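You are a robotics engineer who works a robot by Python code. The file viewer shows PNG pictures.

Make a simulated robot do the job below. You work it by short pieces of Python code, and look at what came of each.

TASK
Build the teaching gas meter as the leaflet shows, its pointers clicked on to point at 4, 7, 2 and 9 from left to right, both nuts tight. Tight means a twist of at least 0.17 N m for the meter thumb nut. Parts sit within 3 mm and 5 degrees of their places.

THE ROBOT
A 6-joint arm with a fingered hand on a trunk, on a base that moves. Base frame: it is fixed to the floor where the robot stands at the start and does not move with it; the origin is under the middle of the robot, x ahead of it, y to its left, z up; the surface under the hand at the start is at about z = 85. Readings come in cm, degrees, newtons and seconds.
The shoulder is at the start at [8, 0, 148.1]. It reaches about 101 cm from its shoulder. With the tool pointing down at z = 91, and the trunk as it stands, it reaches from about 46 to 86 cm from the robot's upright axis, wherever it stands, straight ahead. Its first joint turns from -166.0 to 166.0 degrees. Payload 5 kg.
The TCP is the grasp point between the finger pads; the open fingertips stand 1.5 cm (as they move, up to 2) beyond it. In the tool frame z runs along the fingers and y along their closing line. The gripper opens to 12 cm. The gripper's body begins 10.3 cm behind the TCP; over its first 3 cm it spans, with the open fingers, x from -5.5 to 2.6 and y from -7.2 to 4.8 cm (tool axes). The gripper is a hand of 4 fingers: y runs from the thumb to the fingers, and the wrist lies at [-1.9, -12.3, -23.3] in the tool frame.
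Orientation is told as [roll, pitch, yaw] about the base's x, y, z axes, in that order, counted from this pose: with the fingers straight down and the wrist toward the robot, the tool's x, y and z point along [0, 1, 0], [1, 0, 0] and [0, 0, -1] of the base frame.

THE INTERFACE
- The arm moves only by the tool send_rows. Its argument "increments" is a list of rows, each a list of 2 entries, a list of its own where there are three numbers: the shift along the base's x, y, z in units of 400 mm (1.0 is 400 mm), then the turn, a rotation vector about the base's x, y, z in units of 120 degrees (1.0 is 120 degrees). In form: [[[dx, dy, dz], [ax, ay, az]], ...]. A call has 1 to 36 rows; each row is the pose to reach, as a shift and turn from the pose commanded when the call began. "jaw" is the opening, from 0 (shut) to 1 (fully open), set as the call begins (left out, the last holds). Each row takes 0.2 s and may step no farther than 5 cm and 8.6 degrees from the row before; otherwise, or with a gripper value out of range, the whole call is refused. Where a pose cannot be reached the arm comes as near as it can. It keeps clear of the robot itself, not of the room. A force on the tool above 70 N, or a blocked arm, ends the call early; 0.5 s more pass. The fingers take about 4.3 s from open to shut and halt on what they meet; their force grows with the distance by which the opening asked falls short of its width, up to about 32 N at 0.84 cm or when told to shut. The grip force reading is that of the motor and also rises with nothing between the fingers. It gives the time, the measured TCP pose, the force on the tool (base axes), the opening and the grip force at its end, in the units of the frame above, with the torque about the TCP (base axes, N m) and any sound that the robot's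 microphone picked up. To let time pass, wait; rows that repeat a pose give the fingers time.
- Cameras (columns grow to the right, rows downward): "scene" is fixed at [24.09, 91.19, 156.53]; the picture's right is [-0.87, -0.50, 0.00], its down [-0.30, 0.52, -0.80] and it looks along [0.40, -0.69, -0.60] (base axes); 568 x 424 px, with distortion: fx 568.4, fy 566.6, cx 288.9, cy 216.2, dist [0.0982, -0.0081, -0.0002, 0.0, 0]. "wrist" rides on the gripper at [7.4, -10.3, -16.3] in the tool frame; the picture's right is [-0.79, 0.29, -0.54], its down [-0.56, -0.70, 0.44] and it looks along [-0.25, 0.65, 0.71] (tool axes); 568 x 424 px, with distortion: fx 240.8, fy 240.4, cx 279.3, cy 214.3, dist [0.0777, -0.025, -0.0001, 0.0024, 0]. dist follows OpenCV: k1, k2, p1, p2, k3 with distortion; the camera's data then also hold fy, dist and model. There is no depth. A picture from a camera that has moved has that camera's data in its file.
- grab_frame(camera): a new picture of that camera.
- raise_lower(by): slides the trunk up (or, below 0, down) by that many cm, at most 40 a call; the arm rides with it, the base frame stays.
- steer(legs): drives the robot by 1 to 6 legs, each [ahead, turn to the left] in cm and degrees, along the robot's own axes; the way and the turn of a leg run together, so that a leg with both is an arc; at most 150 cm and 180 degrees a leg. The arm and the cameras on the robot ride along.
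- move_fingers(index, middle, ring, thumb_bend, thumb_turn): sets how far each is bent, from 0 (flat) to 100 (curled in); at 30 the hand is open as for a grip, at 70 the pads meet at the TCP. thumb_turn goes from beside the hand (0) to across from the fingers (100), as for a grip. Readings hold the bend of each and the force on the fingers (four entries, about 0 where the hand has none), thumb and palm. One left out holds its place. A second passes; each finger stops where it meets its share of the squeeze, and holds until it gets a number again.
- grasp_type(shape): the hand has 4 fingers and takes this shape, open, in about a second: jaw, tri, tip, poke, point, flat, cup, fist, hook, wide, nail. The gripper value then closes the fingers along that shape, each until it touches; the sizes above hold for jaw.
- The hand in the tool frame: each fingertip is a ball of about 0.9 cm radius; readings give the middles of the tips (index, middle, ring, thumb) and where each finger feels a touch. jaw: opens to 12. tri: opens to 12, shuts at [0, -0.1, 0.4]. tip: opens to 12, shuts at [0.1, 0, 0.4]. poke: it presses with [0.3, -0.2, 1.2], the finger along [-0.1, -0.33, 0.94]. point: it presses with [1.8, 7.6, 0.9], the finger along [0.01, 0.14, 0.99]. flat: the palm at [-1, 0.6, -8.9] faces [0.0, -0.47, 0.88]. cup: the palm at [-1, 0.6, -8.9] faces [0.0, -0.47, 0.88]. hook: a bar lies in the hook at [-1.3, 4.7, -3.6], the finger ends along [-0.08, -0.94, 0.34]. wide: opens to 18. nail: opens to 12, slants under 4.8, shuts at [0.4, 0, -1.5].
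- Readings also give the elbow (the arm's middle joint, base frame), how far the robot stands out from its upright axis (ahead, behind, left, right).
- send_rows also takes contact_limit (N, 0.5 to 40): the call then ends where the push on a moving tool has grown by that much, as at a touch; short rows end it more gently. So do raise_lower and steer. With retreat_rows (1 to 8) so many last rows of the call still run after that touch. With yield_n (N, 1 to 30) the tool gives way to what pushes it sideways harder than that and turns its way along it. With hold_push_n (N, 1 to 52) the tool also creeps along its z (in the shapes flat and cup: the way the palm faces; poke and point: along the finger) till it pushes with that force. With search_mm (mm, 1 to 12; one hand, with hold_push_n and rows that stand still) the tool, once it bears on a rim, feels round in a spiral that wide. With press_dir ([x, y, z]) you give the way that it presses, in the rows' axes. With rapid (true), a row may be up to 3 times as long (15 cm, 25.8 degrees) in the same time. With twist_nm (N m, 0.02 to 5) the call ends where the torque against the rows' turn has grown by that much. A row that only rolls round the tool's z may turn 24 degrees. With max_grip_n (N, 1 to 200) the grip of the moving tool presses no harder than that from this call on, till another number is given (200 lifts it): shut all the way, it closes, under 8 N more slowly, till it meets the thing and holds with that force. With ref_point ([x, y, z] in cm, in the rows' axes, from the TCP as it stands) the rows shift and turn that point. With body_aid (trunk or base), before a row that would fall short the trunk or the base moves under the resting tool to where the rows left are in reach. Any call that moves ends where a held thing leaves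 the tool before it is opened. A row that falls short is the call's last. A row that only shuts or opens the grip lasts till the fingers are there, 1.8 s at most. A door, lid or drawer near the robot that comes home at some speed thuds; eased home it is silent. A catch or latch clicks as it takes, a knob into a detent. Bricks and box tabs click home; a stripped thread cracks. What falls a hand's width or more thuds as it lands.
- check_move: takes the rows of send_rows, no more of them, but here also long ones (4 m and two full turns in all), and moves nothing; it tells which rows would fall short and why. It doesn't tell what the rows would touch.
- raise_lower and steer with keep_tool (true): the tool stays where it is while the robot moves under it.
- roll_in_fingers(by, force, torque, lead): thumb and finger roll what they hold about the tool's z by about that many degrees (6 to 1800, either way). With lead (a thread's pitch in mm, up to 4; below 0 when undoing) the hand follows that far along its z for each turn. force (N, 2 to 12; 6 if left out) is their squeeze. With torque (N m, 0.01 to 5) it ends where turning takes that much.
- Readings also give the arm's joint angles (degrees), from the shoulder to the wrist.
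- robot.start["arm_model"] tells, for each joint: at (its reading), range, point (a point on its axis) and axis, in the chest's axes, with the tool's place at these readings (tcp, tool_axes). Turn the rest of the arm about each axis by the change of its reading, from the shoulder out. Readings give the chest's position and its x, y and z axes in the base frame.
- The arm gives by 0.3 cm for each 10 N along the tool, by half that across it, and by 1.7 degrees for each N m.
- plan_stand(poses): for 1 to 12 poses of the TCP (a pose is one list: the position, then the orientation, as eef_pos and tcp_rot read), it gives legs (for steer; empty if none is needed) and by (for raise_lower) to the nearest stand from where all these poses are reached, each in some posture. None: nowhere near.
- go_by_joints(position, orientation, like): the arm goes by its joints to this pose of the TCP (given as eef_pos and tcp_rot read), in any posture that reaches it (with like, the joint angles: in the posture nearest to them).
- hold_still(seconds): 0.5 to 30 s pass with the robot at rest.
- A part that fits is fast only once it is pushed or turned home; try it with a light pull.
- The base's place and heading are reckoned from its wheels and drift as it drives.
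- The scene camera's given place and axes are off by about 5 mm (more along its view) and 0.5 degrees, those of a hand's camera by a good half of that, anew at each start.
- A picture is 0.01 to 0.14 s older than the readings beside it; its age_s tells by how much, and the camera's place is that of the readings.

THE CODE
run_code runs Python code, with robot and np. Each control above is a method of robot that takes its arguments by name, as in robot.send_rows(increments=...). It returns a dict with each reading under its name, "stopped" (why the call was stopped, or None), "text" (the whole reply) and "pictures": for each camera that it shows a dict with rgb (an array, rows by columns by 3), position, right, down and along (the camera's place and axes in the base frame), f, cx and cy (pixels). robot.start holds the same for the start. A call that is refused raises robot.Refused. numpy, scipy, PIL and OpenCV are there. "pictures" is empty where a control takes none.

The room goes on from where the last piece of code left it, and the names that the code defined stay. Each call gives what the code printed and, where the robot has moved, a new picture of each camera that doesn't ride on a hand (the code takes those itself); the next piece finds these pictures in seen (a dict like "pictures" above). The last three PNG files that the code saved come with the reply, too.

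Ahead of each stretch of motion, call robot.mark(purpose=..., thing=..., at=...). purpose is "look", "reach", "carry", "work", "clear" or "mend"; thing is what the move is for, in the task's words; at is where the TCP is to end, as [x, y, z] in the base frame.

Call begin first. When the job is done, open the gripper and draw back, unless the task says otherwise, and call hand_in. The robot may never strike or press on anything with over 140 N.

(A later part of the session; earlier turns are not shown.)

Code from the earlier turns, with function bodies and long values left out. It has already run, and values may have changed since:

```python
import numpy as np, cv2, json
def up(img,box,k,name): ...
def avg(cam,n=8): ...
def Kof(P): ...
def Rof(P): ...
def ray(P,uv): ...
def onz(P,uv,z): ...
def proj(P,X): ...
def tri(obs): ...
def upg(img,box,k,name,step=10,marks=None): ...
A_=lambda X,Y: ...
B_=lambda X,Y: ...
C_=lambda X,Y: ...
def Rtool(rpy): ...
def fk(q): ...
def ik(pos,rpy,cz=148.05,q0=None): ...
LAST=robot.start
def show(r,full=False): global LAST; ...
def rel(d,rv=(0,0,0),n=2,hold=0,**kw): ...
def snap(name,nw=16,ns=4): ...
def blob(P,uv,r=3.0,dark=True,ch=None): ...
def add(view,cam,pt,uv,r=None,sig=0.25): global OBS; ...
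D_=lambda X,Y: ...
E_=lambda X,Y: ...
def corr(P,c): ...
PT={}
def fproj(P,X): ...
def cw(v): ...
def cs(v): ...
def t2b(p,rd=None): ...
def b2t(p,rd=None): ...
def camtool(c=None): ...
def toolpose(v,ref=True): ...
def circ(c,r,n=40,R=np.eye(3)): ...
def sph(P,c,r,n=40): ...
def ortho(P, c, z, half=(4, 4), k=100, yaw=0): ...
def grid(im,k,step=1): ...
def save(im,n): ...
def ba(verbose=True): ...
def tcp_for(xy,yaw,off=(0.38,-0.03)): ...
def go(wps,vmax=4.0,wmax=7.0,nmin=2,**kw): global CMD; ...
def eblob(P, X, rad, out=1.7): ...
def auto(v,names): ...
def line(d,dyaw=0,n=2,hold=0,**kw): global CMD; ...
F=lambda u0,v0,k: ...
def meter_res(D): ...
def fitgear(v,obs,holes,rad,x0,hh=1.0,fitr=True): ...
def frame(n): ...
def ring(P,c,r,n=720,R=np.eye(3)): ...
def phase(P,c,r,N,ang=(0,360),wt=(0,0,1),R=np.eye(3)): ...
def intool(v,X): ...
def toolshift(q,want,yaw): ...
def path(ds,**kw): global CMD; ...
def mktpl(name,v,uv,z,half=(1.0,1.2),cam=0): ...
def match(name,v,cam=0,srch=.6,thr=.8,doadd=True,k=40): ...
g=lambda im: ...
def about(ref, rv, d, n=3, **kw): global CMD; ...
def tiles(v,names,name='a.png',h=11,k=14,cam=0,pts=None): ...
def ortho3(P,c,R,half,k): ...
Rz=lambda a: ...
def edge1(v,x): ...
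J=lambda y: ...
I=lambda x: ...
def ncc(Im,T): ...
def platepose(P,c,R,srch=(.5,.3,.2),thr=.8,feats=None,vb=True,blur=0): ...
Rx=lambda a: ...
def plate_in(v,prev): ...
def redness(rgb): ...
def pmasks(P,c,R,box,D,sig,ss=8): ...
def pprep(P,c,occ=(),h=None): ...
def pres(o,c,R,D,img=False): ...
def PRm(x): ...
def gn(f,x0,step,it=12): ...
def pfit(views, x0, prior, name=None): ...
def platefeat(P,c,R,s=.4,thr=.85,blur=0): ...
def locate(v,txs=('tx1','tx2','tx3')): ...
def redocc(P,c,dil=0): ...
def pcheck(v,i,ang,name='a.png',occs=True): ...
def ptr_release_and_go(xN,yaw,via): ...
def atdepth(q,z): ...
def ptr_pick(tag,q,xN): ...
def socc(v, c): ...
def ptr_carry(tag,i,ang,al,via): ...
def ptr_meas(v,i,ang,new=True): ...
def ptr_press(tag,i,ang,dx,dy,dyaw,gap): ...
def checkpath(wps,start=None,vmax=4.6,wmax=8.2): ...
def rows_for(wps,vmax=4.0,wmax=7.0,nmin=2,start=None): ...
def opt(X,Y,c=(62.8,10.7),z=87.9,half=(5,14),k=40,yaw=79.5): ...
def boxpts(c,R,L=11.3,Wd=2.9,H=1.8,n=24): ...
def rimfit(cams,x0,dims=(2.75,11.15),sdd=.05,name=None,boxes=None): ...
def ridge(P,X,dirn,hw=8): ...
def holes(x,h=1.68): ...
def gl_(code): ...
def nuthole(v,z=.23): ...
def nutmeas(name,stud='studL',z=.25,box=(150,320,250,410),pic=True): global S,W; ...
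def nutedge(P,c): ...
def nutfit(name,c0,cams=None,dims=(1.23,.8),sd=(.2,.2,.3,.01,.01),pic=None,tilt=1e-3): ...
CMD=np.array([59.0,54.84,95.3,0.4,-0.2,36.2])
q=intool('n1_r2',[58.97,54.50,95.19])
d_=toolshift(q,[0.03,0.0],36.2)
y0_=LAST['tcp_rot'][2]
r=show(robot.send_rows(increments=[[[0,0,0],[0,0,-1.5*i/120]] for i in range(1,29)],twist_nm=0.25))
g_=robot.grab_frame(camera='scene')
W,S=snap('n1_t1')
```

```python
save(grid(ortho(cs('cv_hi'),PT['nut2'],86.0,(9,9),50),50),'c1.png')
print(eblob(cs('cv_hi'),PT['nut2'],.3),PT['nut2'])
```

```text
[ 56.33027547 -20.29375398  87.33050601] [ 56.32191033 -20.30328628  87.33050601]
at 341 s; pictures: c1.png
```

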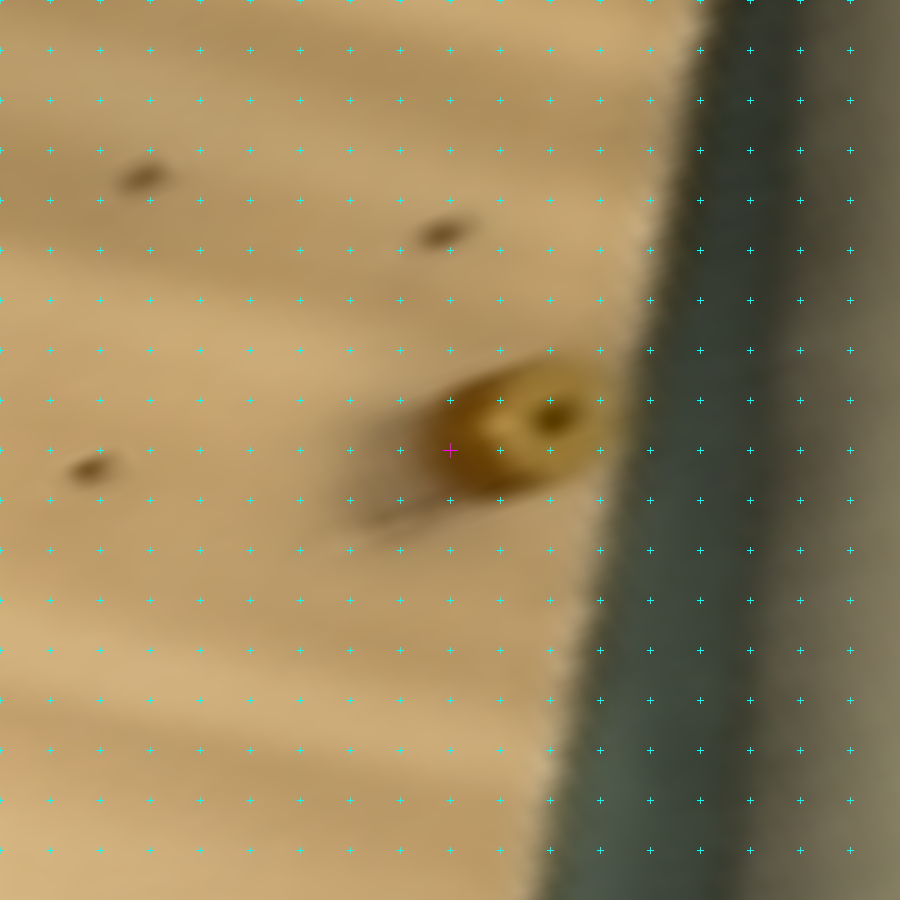

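```python
CMD=np.array([59.07,54.54,95.34,0.7,0.0,13.4])
xy=tcp_for(PT['nut2'],30,(0.04,-0.03))
wp=[[57.5,35,100.3,17],[56.8,-5,96.5,27],[xy[0],xy[1],90.3,30]]
robot.mark(purpose='clear',thing='first thumb nut',at=[59.0,54.3,99.3])
r=path([[0,0,.02,0]]*2,jaw=3.9/12)
assert r['width']>3.2 and not r['stopped']
r=go([[59.05,54.5,97.5,0.3,0,13.4],[59.0,54.3,99.3,13.4]],vmax=2.2)
W,S=snap('n1_clear');locate('n1_clear');nutfit('n1_clear',np.r_[PT['studL'][:2],95.17])
upg(S['rgb'],(150,320,250,410),10,'c3.png',20)
checkpath(wp)
ck=robot.check_move(increments=rows_for(wp,4.4,7,2,start=CMD));print(ck['text'])
robot.mark(purpose='reach',thing='second thumb nut',at=[round(xy[0],2),round(xy[1],2),87.55])
r=go(wp,vmax=4.4,max_grip_n=7)
W,S=snap('n2_hi')
X=eblob(cw('n2_hi'),PT['nut2'],.3);q=intool('n2_hi',X);print(X,q,atdepth(q,r['eef_pos'][2]+.05-87.33))
upg(W['rgb'],(160,180,360,340),6,'c1.png',20)
upg(S['rgb'],(140,250,340,420),6,'c2.png',20)
```

```text
t: 342.9; eef_pos: [59.1, 54.54, 95.44]; tcp_rot: [0.6, 0.0, 13.0]; contact_force: [0.2, 0.2, 0.5]; ft_torque: [0.01, 0.01, 0.01]; width: 3.94; grasp_force: 0.0; bend: [56.0, 94.0, 95.0, 56.0, 100.0]; finger forces: [0.0, 0.0, 0.0, 0.0, 0.0, 0.1]; fingertips: [[0.04, 2.9, 0.51], [-1.09, -0.38, -5.7], [-3.27, -0.77, -6.49], [-0.15, -3.05, 0.23]]; joints allow a turn about the tool's z of: [40.0, -90.0] | stopped: None
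cmd [59.07 54.54 95.36  0.7   0.   13.4 ] meas-cmd [ 0.03  0.    0.08 -0.1   0.   -0.4 ]
t: 343.8; eef_pos: [58.97, 54.15, 99.39]; tcp_rot: [0.2, -0.3, 13.1]; contact_force: [-0.1, -0.5, -0.3]; ft_torque: [0.0, -0.02, 0.01]; width: 3.9; grasp_force: 0.0; bend: [56.0, 93.0, 95.0, 56.0, 100.0]; finger forces: [0.1, 0.0, 0.1, 0.0, 0.0, 0.0]; fingertips: [[0.04, 2.9, 0.51], [-1.15, -0.39, -5.57], [-3.27, -0.77, -6.49], [-0.15, -3.05, 0.23]]; joints allow a turn about the tool's z of: [40.0, -90.0] | stopped: None
cmd [59.  54.3 99.3  0.   0.  13.4] meas-cmd [-0.03 -0.15  0.09  0.2  -0.3  -0.3 ]
tx1 [0.05 0.06] 0.95; tx2 no 0.8; tx3 no 0.21; 
loc n1_clear 2 3 [ 0.03 -0.01 -0.1  -0.01  0.1   0.16] res 0.09 tcp [58.95 54.18 99.54]
n1_clear nut [58.948 54.532 95.235  1.208  0.803 -0.    -0.   ] res 0.15
c3.png u=149.50+X/10, v=319.50+Y/10
21 rows; max step 4.6 1.2 joint margin 22.0 leaflet 13.1
every row is in reach
fingertips at the last pose, as now bent (base frame): [[58.9, -19.0, 89.9], [56.6, -21.6, 95.9], [57.3, -23.7, 96.9], [53.8, -22.0, 90.1]]
t: 348.6; eef_pos: [56.42, -20.62, 90.35]; tcp_rot: [-0.2, -0.2, 29.3]; contact_force: [0.5, -0.3, 0.2]; ft_torque: [0.0, -0.02, 0.0]; width: 3.9; grasp_force: 0.0; bend: [56.0, 93.0, 95.0, 56.0, 100.0]; finger forces: [0.0, 0.0, 0.1, 0.1, 0.0, 0.0]; fingertips: [[0.04, 2.9, 0.51], [-1.15, -0.39, -5.57], [-3.27, -0.77, -6.49], [-0.15, -3.05, 0.23]]; joints allow a turn about the tool's z of: [150.0, -60.0] | stopped: None
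cmd [ 56.37 -20.32  90.3    0.     0.    30.  ] meas-cmd [ 0.05 -0.3   0.05 -0.2  -0.2  -0.7 ]
[ 56.2170467  -20.19243001  87.33050601] [0.15594391 0.06220767 3.10360991] [0.16775037 0.04489311 3.07      ]
c1.png u=159.50+X/6, v=179.50+Y/6
c2.png u=139.50+X/6, v=249.50+Y/6
at 349 s; pictures: scene, c3.png, c1.png, c2.png
```

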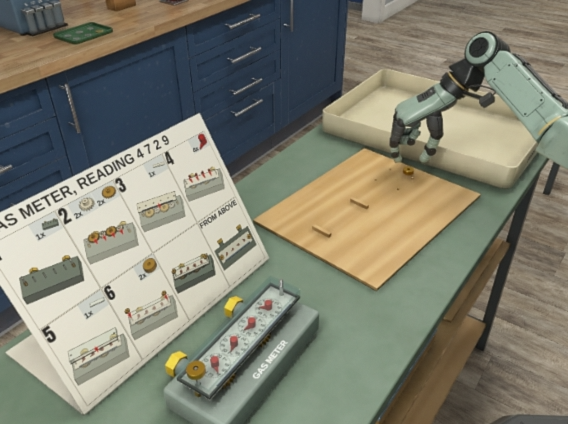

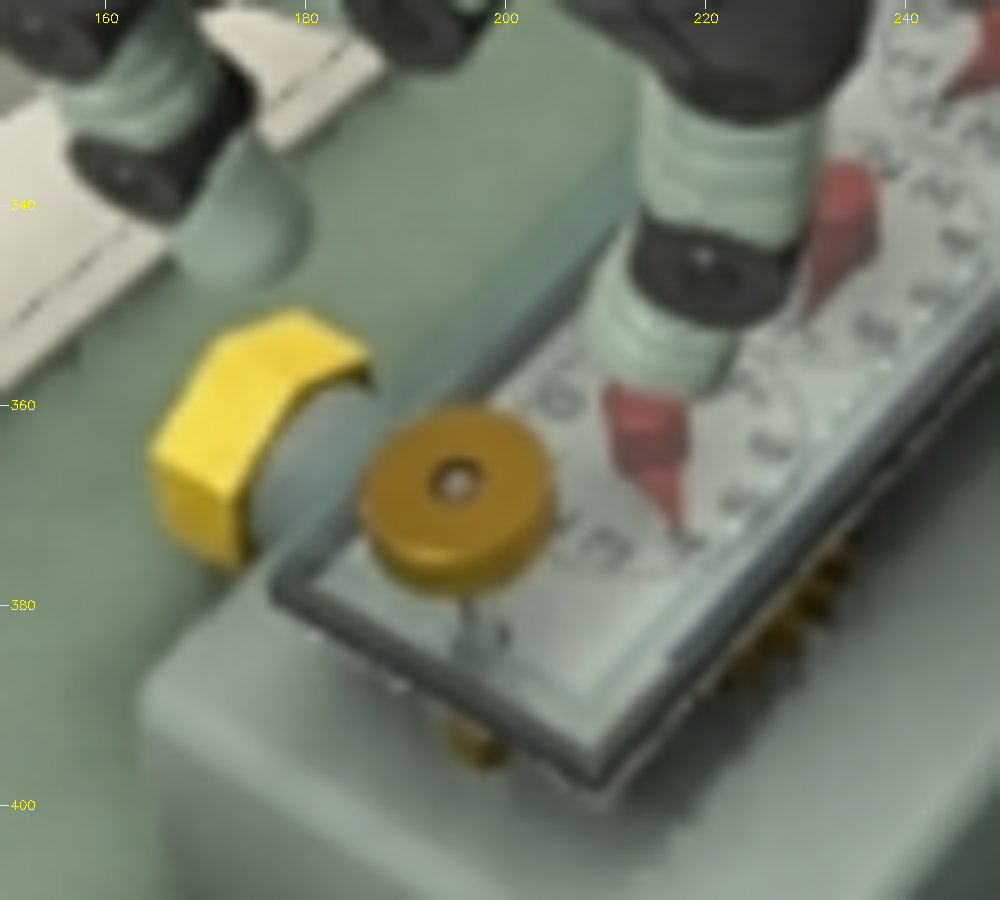

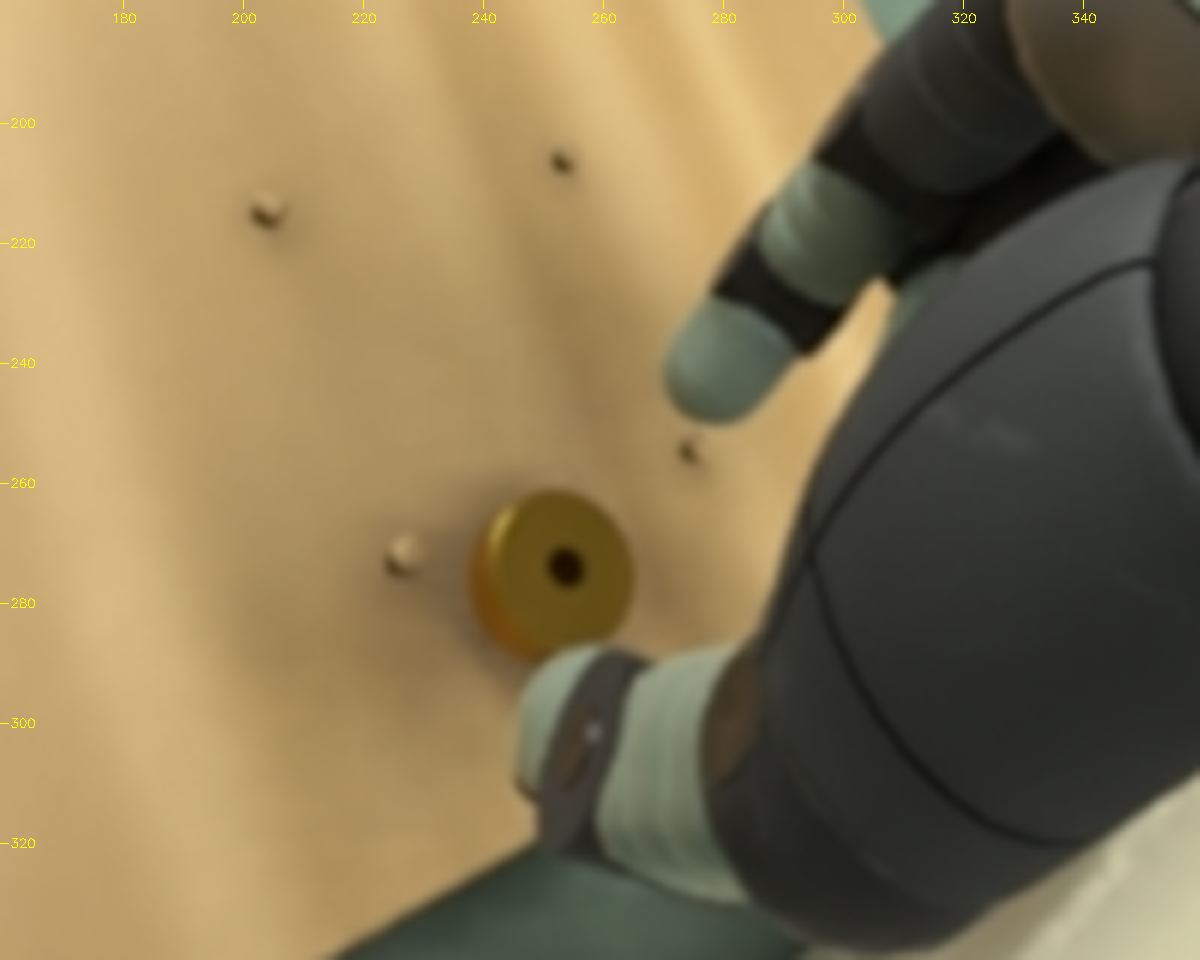

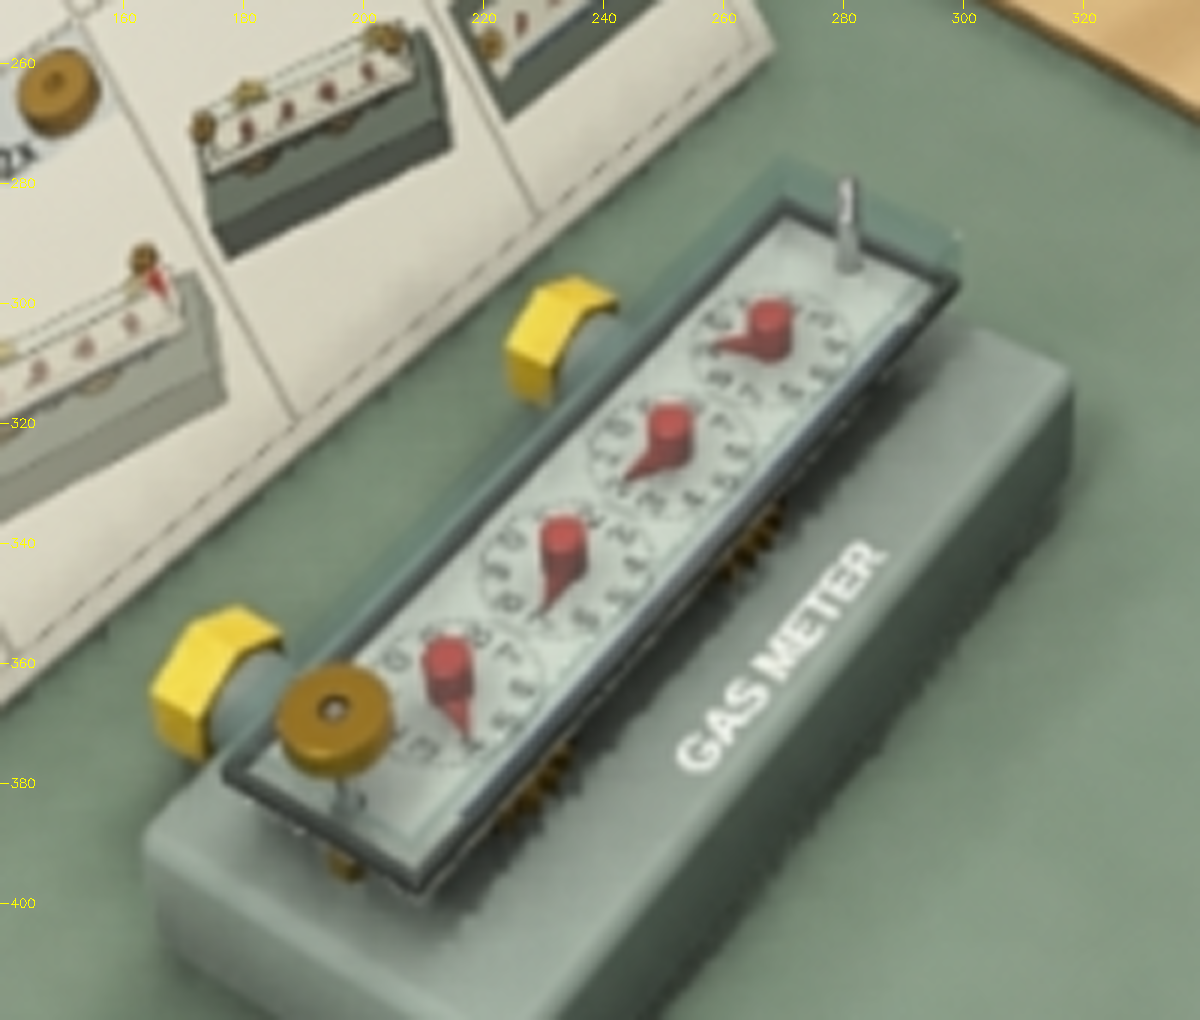

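```python
CMD=np.array([56.40,-20.58,90.35,0,0,29.4])
d_=toolshift([0.16,0.05],[0.04,0.0],29.4)
r=go([[CMD[0]+d_[0],CMD[1]+d_[1],88.6,29.4],[CMD[0]+d_[0],CMD[1]+d_[1],87.47,29.4]],vmax=.7,contact_limit=2.5)
W,S=snap('n2_lo')
X=eblob(cw('n2_lo'),PT['nut2'],.3);q=intool('n2_lo',X);print(X,q,atdepth(q,.22),toolpose('n2_lo')[0],fproj(cw('n2_lo'),X))
upg(W['rgb'],(200,180,360,320),7,'c1.png',20)
upg(S['rgb'],(370,135,450,195),12,'c2.png',20)
```

```text
t: 350.5; eef_pos: [56.29, -20.4, 87.49]; tcp_rot: [-0.1, -0.2, 29.8]; contact_force: [0.2, 0.2, 0.0]; ft_torque: [-0.03, 0.03, 0.02]; width: 3.9; grasp_force: 0.0; bend: [56.0, 93.0, 95.0, 56.0, 100.0]; finger forces: [0.0, 0.0, 0.0, 0.1, 0.0, 0.1]; fingertips: [[0.04, 2.9, 0.51], [-1.15, -0.39, -5.57], [-3.27, -0.77, -6.49], [-0.15, -3.05, 0.23]]; joints allow a turn about the tool's z of: [160.0, -80.0] | stopped: None
cmd [ 56.38 -20.45  87.47   0.     0.    29.4 ] meas-cmd [-0.09  0.05  0.02 -0.1  -0.2   0.4 ]
[ 56.28480602 -20.23672881  87.33050601] [-0.08729248 -0.0164215   0.32270631] [-0.04372579 -0.0776417   0.22      ] [ 56.25395558 -20.15430797  87.65343644] [[271.62803041 267.45149242]]
c1.png u=199.50+X/7, v=179.50+Y/7
c2.png u=369.50+X/12, v=134.50+Y/12
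at 350 s; pictures: scene, c1.png, c2.png
```

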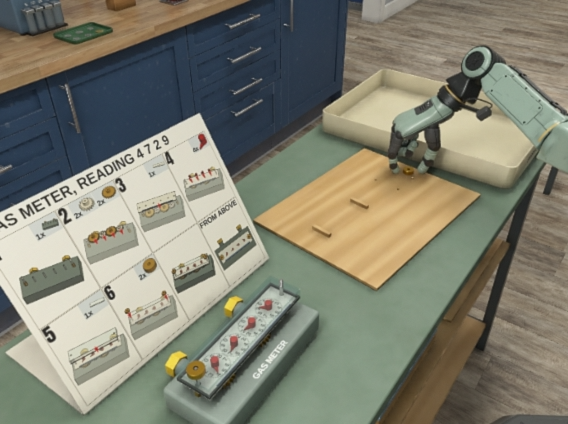

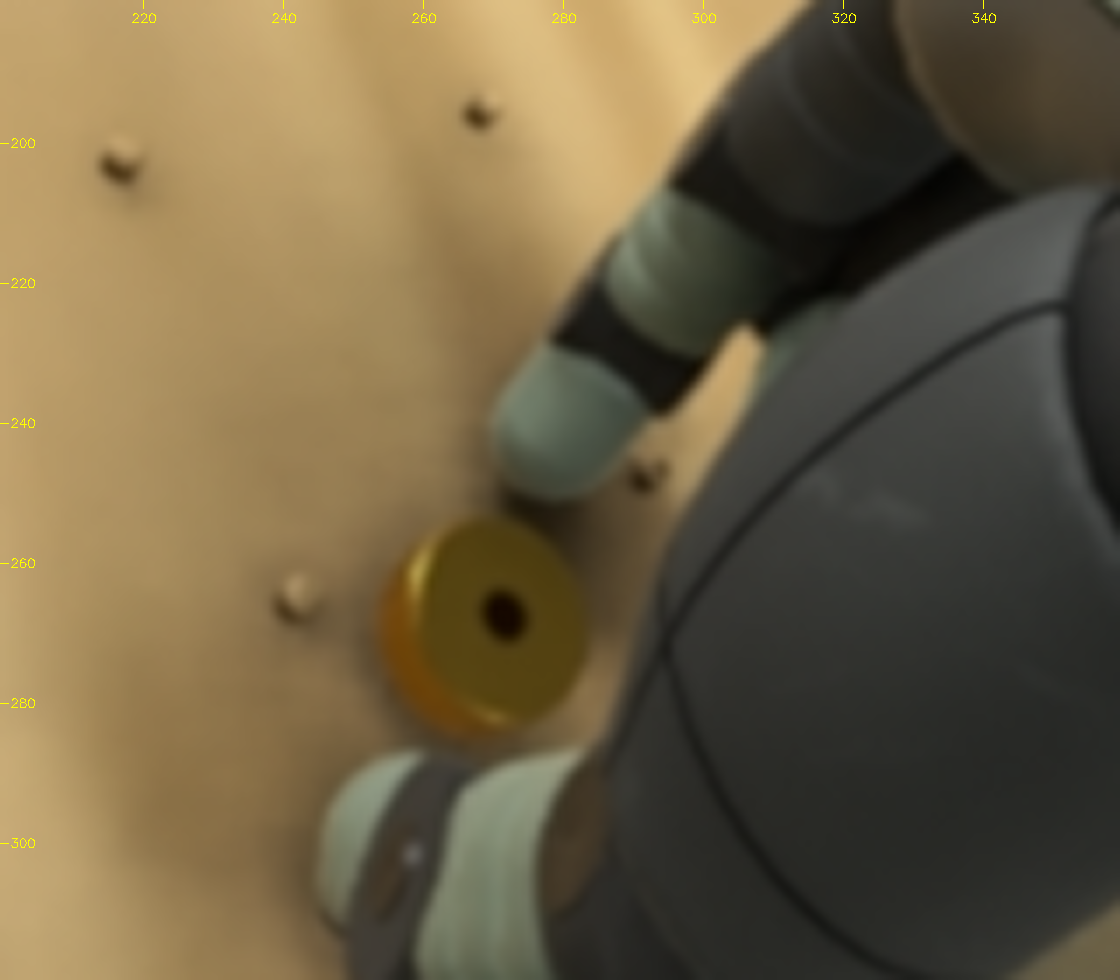

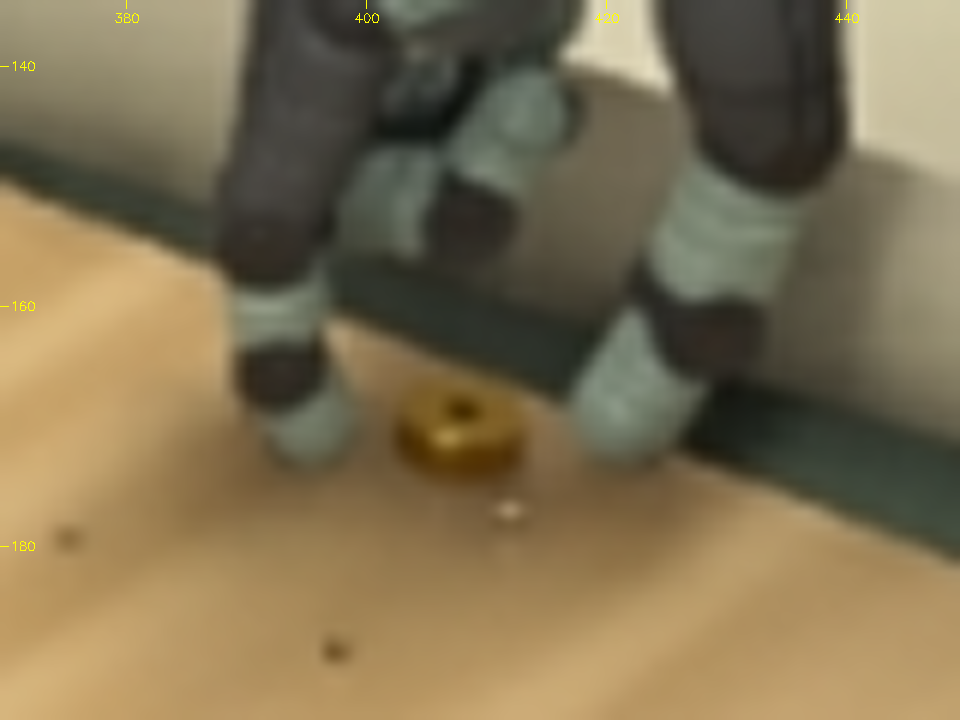

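```python
r=path([[0.02,-0.03,-0.08,0]]*3,jaw=0,max_grip_n=7)
W,S=snap('n2_grip')
print(nuthole('n2_grip'),toolpose('n2_grip')[0])
upg(W['rgb'],(200,180,360,320),7,'c1.png',20)
upg(S['rgb'],(370,135,450,195),12,'c2.png',20)
```

```text
t: 352.6; eef_pos: [56.36, -20.3, 87.42]; tcp_rot: [-0.1, -0.2, 29.8]; contact_force: [-0.8, -0.6, 0.5]; mean force: [-0.18, -0.11, 0.4]; ft_torque: [0.01, 0.0, 0.02]; width: 2.15; grasp_force: 7.0; bend: [64.0, 99.0, 100.0, 62.0, 100.0]; finger forces: [7.0, 0.1, 0.0, 0.1, 6.1, 0.1]; fingertips: [[0.21, 1.73, 0.49], [-1.11, -0.5, -6.63], [-3.25, -0.66, -7.47], [0.03, -2.18, 0.3]]; touch: [[0.27, 1.06, 0.56], -, -, [-0.02, -1.47, 0.34]]; joints allow a turn about the tool's z of: [160.0, -80.0] | stopped: None
cmd [ 56.4  -20.48  87.39   0.     0.    29.4 ] meas-cmd [-0.04  0.18  0.03 -0.1  -0.2   0.4 ]
(array([270.45664318, 269.06200318]), array([ 0.00121038, -0.25946593,  0.22851194]), array([ 56.03320144, -20.40413082,  87.30118813])) [ 56.25786086 -20.27696311  87.53118434]
c1.png u=199.50+X/7, v=179.50+Y/7
c2.png u=369.50+X/12, v=134.50+Y/12
at 353 s; pictures: scene, c1.png, c2.png
```

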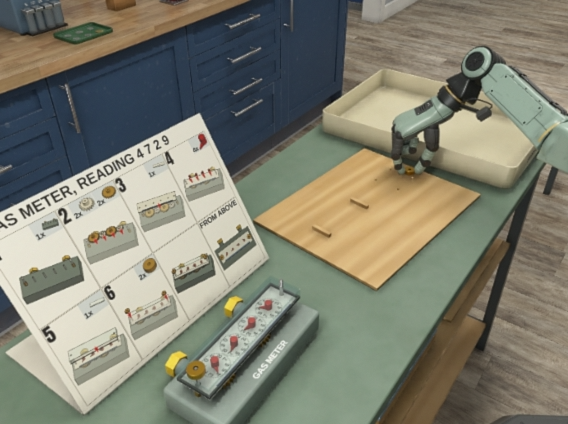

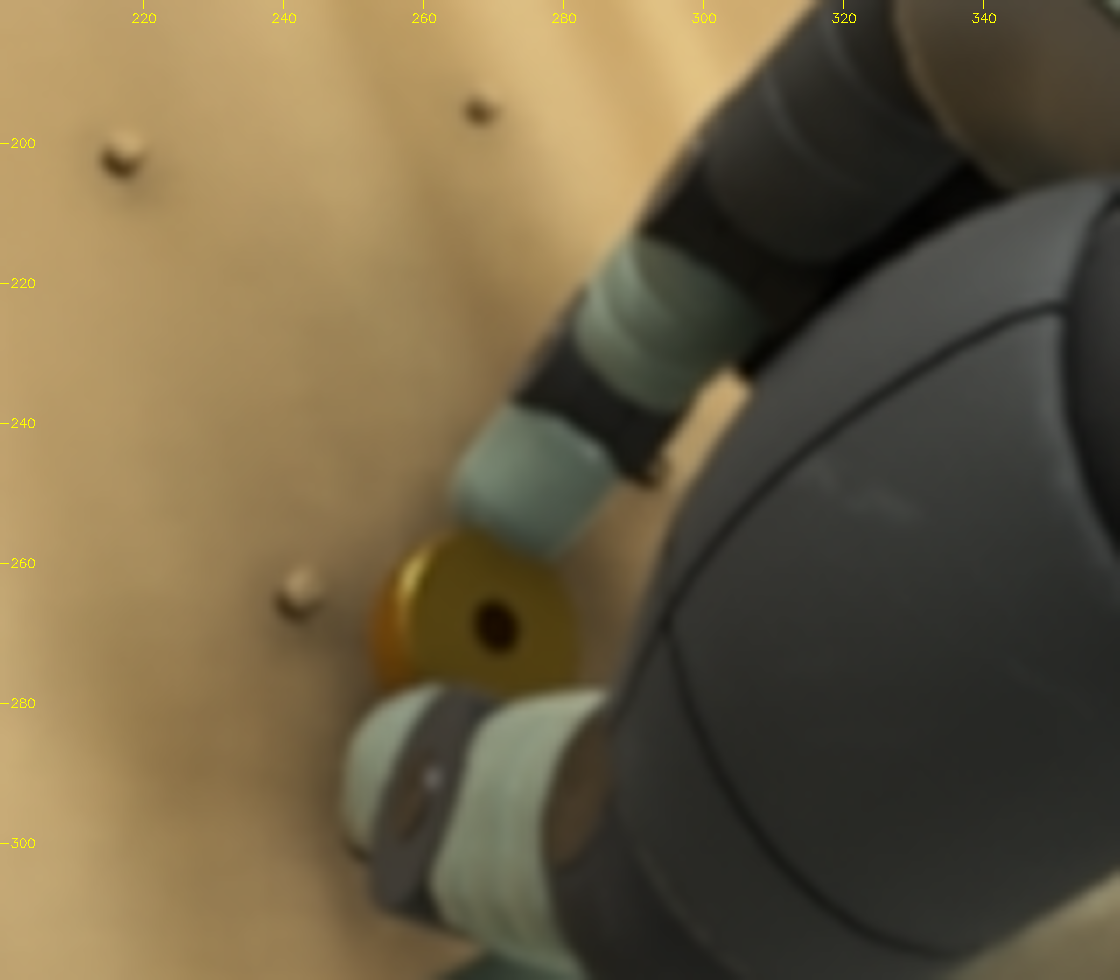

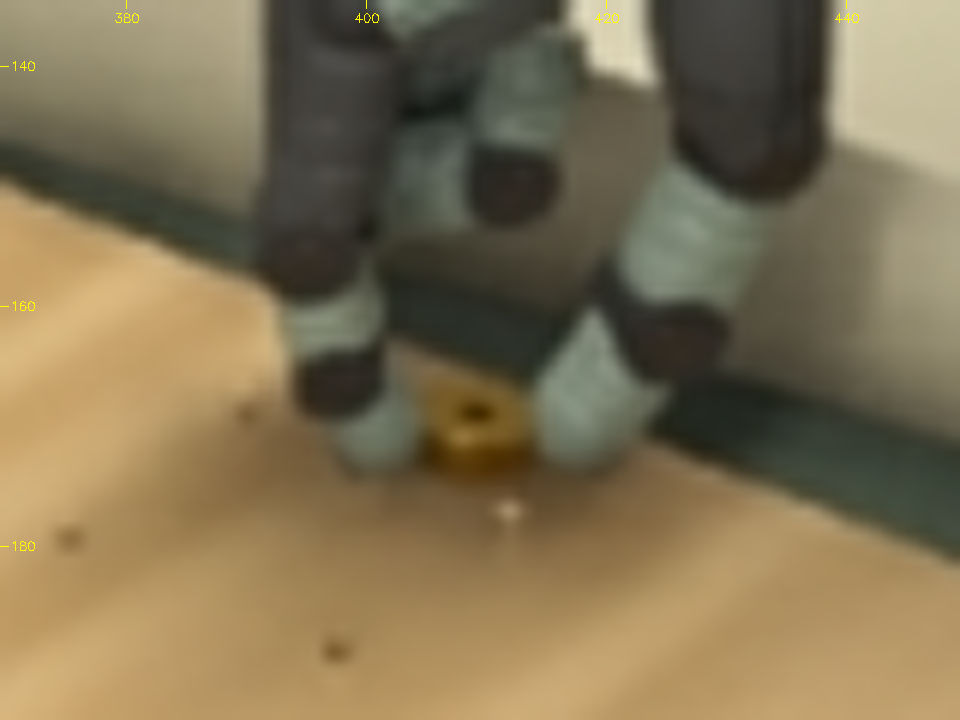

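```python
robot.mark(purpose='carry',thing='second thumb nut',at=[round(PT['studR'][0],2),round(PT['studR'][1],2),95.8])
CMD=np.array([56.33,-20.36,87.40,0,0,29.8])
r=go([[CMD[0],CMD[1],89.0,29.8]],vmax=.8)
W,S=snap('n2_up',8,2)
a_,b_=nuthole('n2_grip'),nuthole('n2_up');print(a_[:2],b_[:2])
if np.linalg.norm(a_[0]-b_[0])<.7 and r['grasp_force']>4:
    xy=tcp_for(PT['studR'],30,(0.02,-0.26))
    wp=[[56.8,-5,95,30],[57.8,24,98.6,30],[xy[0],xy[1]-1.2,98.3,30],[xy[0],xy[1],97.1,30]]
    checkpath(wp)
    r=go(wp,vmax=3.6)
    Xt=nutmeas('n2_p','studR',box=(235,235,335,325))
else:
    upg(W['rgb'],(200,180,360,320),7,'c1.png',20)
```

```text
t: 353.3; eef_pos: [56.29, -20.37, 88.96]; tcp_rot: [-0.2, -0.2, 29.8]; contact_force: [0.2, 0.2, -0.5]; ft_torque: [-0.04, -0.02, -0.01]; width: 2.15; grasp_force: 6.5; bend: [64.0, 100.0, 100.0, 62.0, 100.0]; finger forces: [6.0, 0.0, 0.1, 0.0, 6.0, 0.0]; fingertips: [[0.21, 1.73, 0.49], [-1.03, -0.26, -6.98], [-3.31, -0.52, -7.73], [0.03, -2.18, 0.3]]; touch: [[0.19, 1.03, 0.47], -, -, [0.03, -1.4, 0.35]]; joints allow a turn about the tool's z of: [150.0, -60.0] | stopped: None
cmd [ 56.33 -20.36  89.     0.     0.    29.8 ] meas-cmd [-0.04 -0.01 -0.04 -0.2  -0.2   0.  ]
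(array([270.45664318, 269.06200318]), array([ 0.00121038, -0.25946593,  0.22851194])) (array([270.50594025, 269.02198255]), array([-0.00161135, -0.25393555,  0.22833809]))
17 rows; max step 4.4 0.1 joint margin 23.0 leaflet 12.1
t: 357.9; eef_pos: [58.37, 34.11, 97.0]; tcp_rot: [-0.2, -0.1, 29.8]; contact_force: [-0.1, 0.6, 0.0]; ft_torque: [-0.04, 0.01, -0.01]; width: 2.18; grasp_force: 7.0; bend: [64.0, 100.0, 100.0, 61.0, 100.0]; finger forces: [6.2, 0.0, 0.0, 0.0, 6.1, 0.0]; fingertips: [[0.21, 1.73, 0.49], [-1.03, -0.26, -6.98], [-3.31, -0.52, -7.73], [0.13, -2.26, 0.33]]; touch: [[0.26, 1.05, 0.44], -, -, [0.0, -1.43, 0.27]]; joints allow a turn about the tool's z of: [90.0, -130.0] | stopped: None
cmd [58.27 34.04 97.1   0.    0.   30.  ] meas-cmd [ 0.1   0.07 -0.1  -0.2  -0.1  -0.2 ]
tx1 [ 0.03 -0.06] 0.93; tx2 [ 0.01 -0.06] 0.88; tx3 [ 0.01 -0.06] 0.94; 
loc n2_p 4 7 [ 0.   -0.09 -0.04 -0.    0.03  0.14] res 0.09 tcp [58.26 34.13 97.23]
uv [270.16 268.82] hole [58.07 34.03 96.91] -stud [0.04 0.11 1.99] [array([-0.1,  0.1]), array([-0. , -0.1])] tool [ 0.   -0.21  0.32]
c1.png u=199.50+X/6, v=189.50+Y/6
c2.png u=234.50+X/10, v=234.50+Y/10
at 358 s; pictures: scene, c1.png, c2.png
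```

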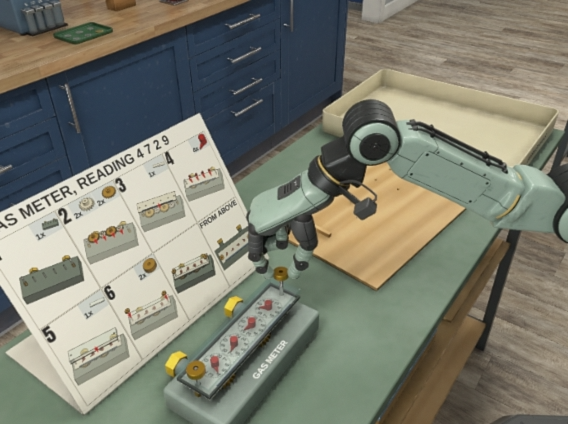

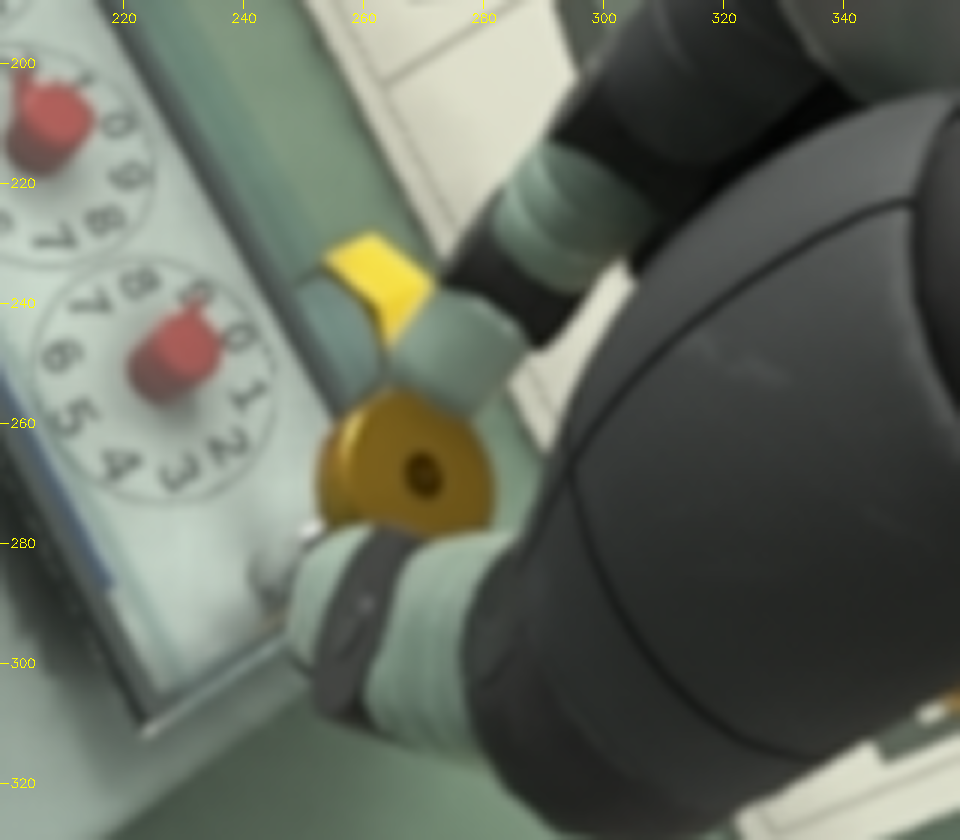

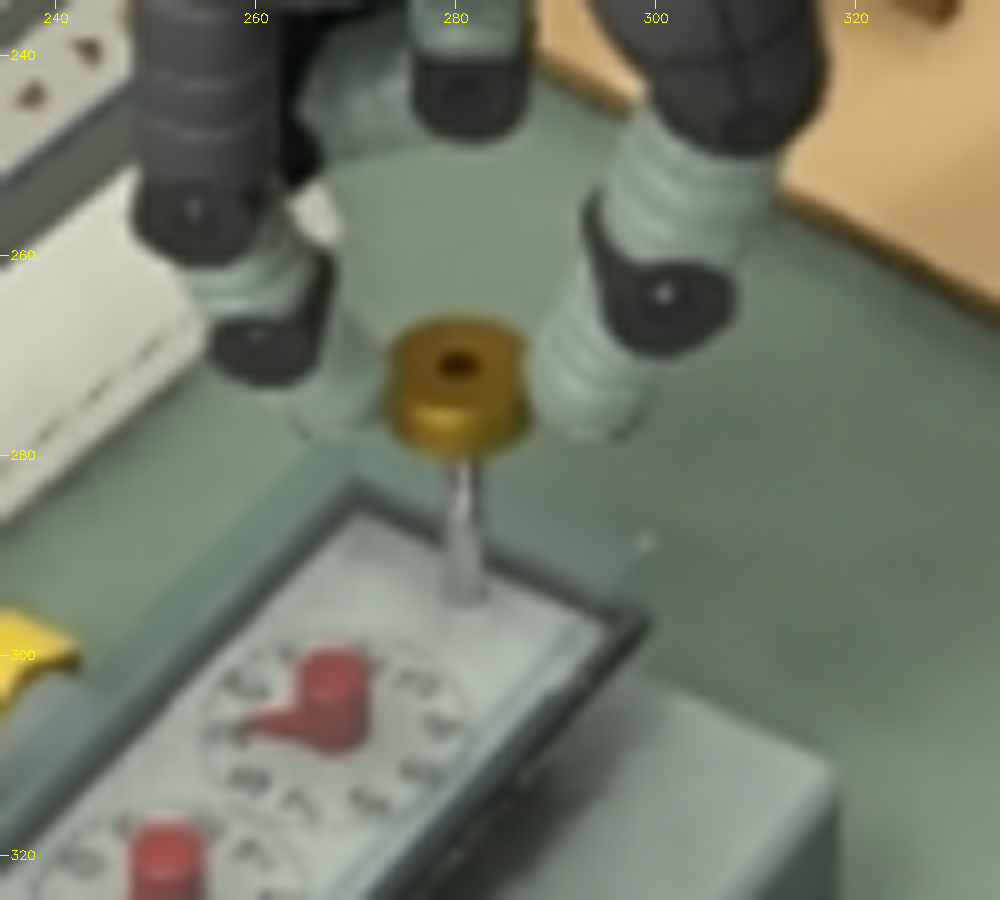

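```python
r=path([[-.03,-.08,-.18,0],[-.04,-.11,-.36,0]])
Xt=nutmeas('n2_p2','studR',box=(235,235,335,325),pic=False)
e_=(Xt-PT['studR'])[:2]
if np.linalg.norm(e_)<.09:
    r=path([[-e_[0]*.7,-e_[1]*.7,-z,0] for z in np.arange(.12,1.3,.11)],contact_limit=2.0)
    Xt=nutmeas('n2_on','studR',box=(235,235,335,325))
```

```text
t: 358.8; eef_pos: [58.42, 34.04, 96.7]; tcp_rot: [-0.1, -0.2, 29.8]; contact_force: [0.0, -0.1, 0.5]; ft_torque: [-0.01, 0.01, -0.01]; width: 2.18; grasp_force: 6.7; bend: [64.0, 100.0, 100.0, 61.0, 100.0]; finger forces: [6.2, 0.0, 0.0, 0.0, 6.1, 0.0]; fingertips: [[0.21, 1.73, 0.49], [-1.03, -0.26, -6.98], [-3.31, -0.52, -7.73], [0.13, -2.26, 0.33]]; touch: [[0.27, 0.98, 0.44], -, -, [-0.12, -1.41, 0.3]]; joints allow a turn about the tool's z of: [100.0, -130.0] | stopped: None
cmd [58.23 33.93 96.74  0.    0.   30.  ] meas-cmd [ 0.19  0.11 -0.04 -0.1  -0.2  -0.2 ]
tx1 [0.   0.16] 0.93; tx2 [-0.01  0.15] 0.88; tx3 [-0.01  0.14] 0.95; 
loc n2_p2 4 7 [ 0.07  0.05 -0.    0.07 -0.02  0.18] res 0.08 tcp [58.22 34.05 96.91]
uv [270.15 268.77] hole [58.02 33.95 96.61] -stud [-0.01  0.03  1.7 ] [array([-0.1,  0.1]), array([-0. , -0.1])] tool [ 0.02 -0.23  0.3 ]
t: 361.3; eef_pos: [58.29, 33.96, 95.74]; tcp_rot: [-0.1, -0.2, 29.7]; contact_force: [-0.2, -0.1, -1.9]; ft_torque: [0.01, 0.02, 0.0]; width: 2.18; grasp_force: 7.3; bend: [64.0, 100.0, 100.0, 61.0, 100.0]; finger forces: [5.8, 0.0, 0.1, 0.0, 5.8, 0.1]; fingertips: [[0.21, 1.73, 0.49], [-1.03, -0.26, -6.98], [-3.31, -0.52, -7.73], [0.13, -2.26, 0.33]]; touch: [[0.19, 0.98, 0.5], -, -, [-0.08, -1.36, 0.36]]; joints allow a turn about the tool's z of: [100.0, -130.0]; stopped in row 10: the force on the tool changed by as much as was asked; the commanded pose now lies on the row's line, as far along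 as the tool got | stopped: stopped in row 10: the force on the tool changed by as much as was asked; the commanded pose now lies on the row's line, as far along as the tool got
cmd [58.24 33.91 95.74  0.    0.   30.  ] meas-cmd [ 0.05  0.05  0.   -0.1  -0.2  -0.3 ]
tx1 [-0.03  0.12] 0.93; tx2 [-0.04  0.12] 0.89; tx3 [-0.04  0.1 ] 0.95; 
loc n2_on 4 7 [ 0.05  0.03  0.04  0.06 -0.05  0.1 ] res 0.09 tcp [58.25 33.99 95.93]
uv [270.33 268.72] hole [58.1  33.89 95.58] -stud [ 0.07 -0.03  0.66] [array([-0.2,  0.1]), array([-0.1, -0.1])] tool [-0.02 -0.18  0.36]
c1.png u=199.50+X/6, v=189.50+Y/6
c2.png u=234.50+X/10, v=234.50+Y/10
at 361 s; pictures: scene, c1.png, c2.png
```

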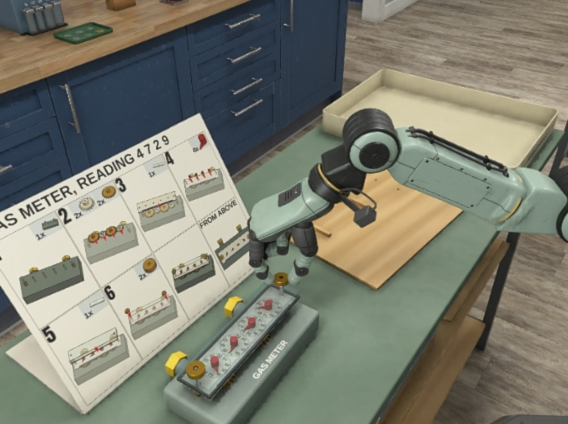

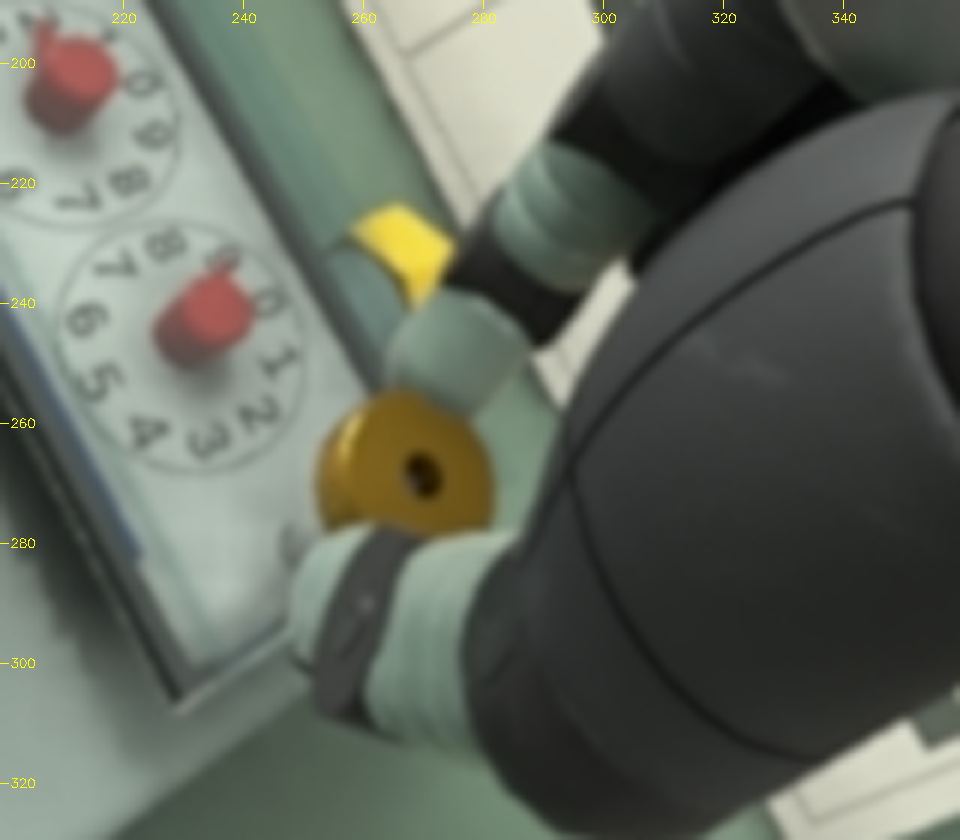

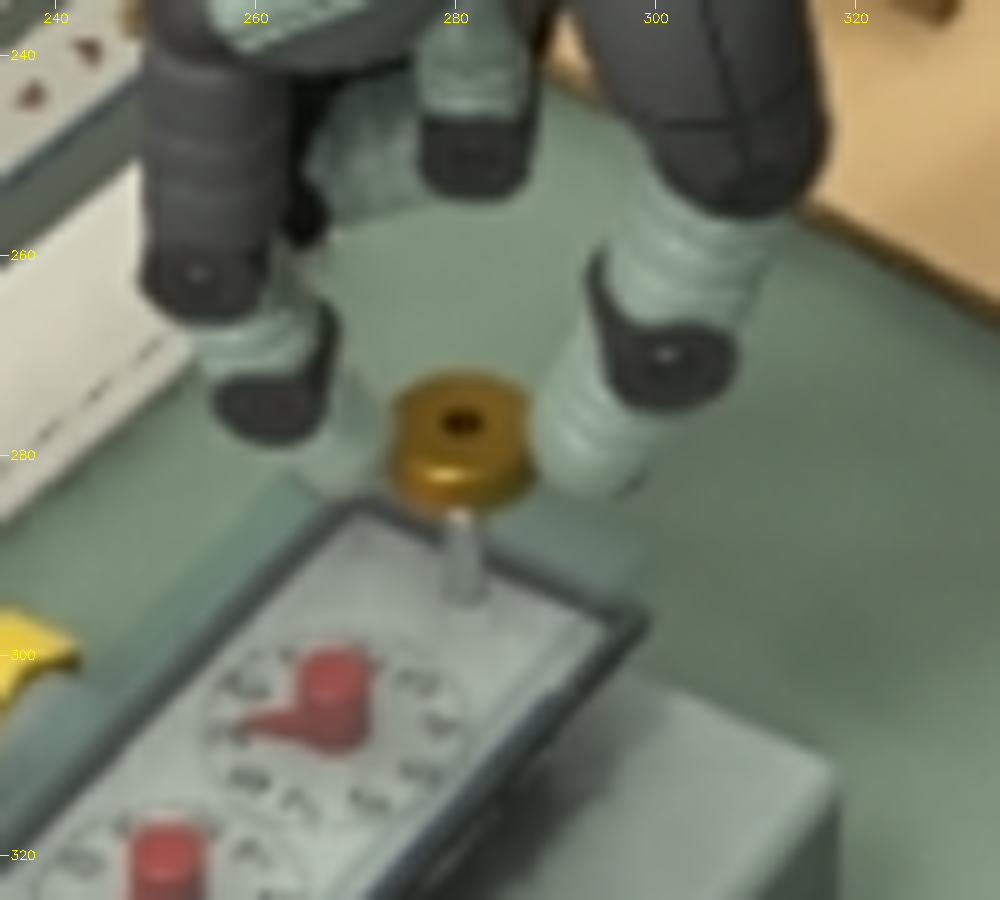

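```python
robot.mark(purpose='work',thing='second thumb nut',at=[58.15,33.92,95.3])
r=show(robot.roll_in_fingers(by=1045,force=6,torque=0.1,lead=1.6))
CMD=np.r_[r['eef_pos'],r['tcp_rot']]
Xt=nutmeas('n2_r1','studR',box=(235,235,335,325))
x_=nutfit('n2_r1',np.r_[PT['studR'][:2],95.2]);print(intool('n2_r1',x_[:3]))
nutfit('n2_r1',np.r_[PT['studR'][:2],95.3],cams=(cs('n2_r1'),),dims=(1.19,.82),sd=(.003,.003,.3,.01,.01))
```

```text
t: 410.9; eef_pos: [58.43, 33.82, 95.34]; tcp_rot: [-0.1, -0.2, 29.7]; contact_force: [0.5, 0.4, 0.6]; ft_torque: [0.0, 0.0, 0.02]; width: 2.24; grasp_force: 0.2; bend: [63.0, 96.0, 97.0, 65.0, 100.0]; finger forces: [0.0, 0.1, 0.0, 0.1, 0.0, 0.0]; fingertips: [[1.14, 2.04, 0.46], [-1.06, -0.35, -6.06], [-3.31, -0.73, -7.0], [-0.95, -2.26, 0.48]]; fingers rolled: 1046.0; strokes: 25 | stopped: None
tx1 [0.04 0.1 ] 0.93; tx2 [0.02 0.09] 0.88; tx3 [0.02 0.08] 0.95; 
loc n2_r1 3 6 [ 0.04  0.02 -0.04  0.06 -0.01  0.15] res 0.08 tcp [58.23 33.95 95.53]
uv [271.28 268.21] hole [58.14 33.84 95.21] -stud [ 0.11 -0.08  0.3 ] [array([-0.4,  0.2]), array([-0.1, -0.2])] tool [-0.05 -0.13  0.32]
c1.png u=199.50+X/6, v=189.50+Y/6
c2.png u=234.50+X/10, v=234.50+Y/10
n2_r1 nut [58.058 33.891 95.176  1.201  0.801 -0.    -0.   ] res 0.16
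[ 0.03631183 -0.1825838   0.35576944]
n2_r1 nut [58.033 33.921 95.196  1.179  0.819 -0.     0.   ] res 0.16
at 411 s; pictures: scene, c1.png, c2.png
```

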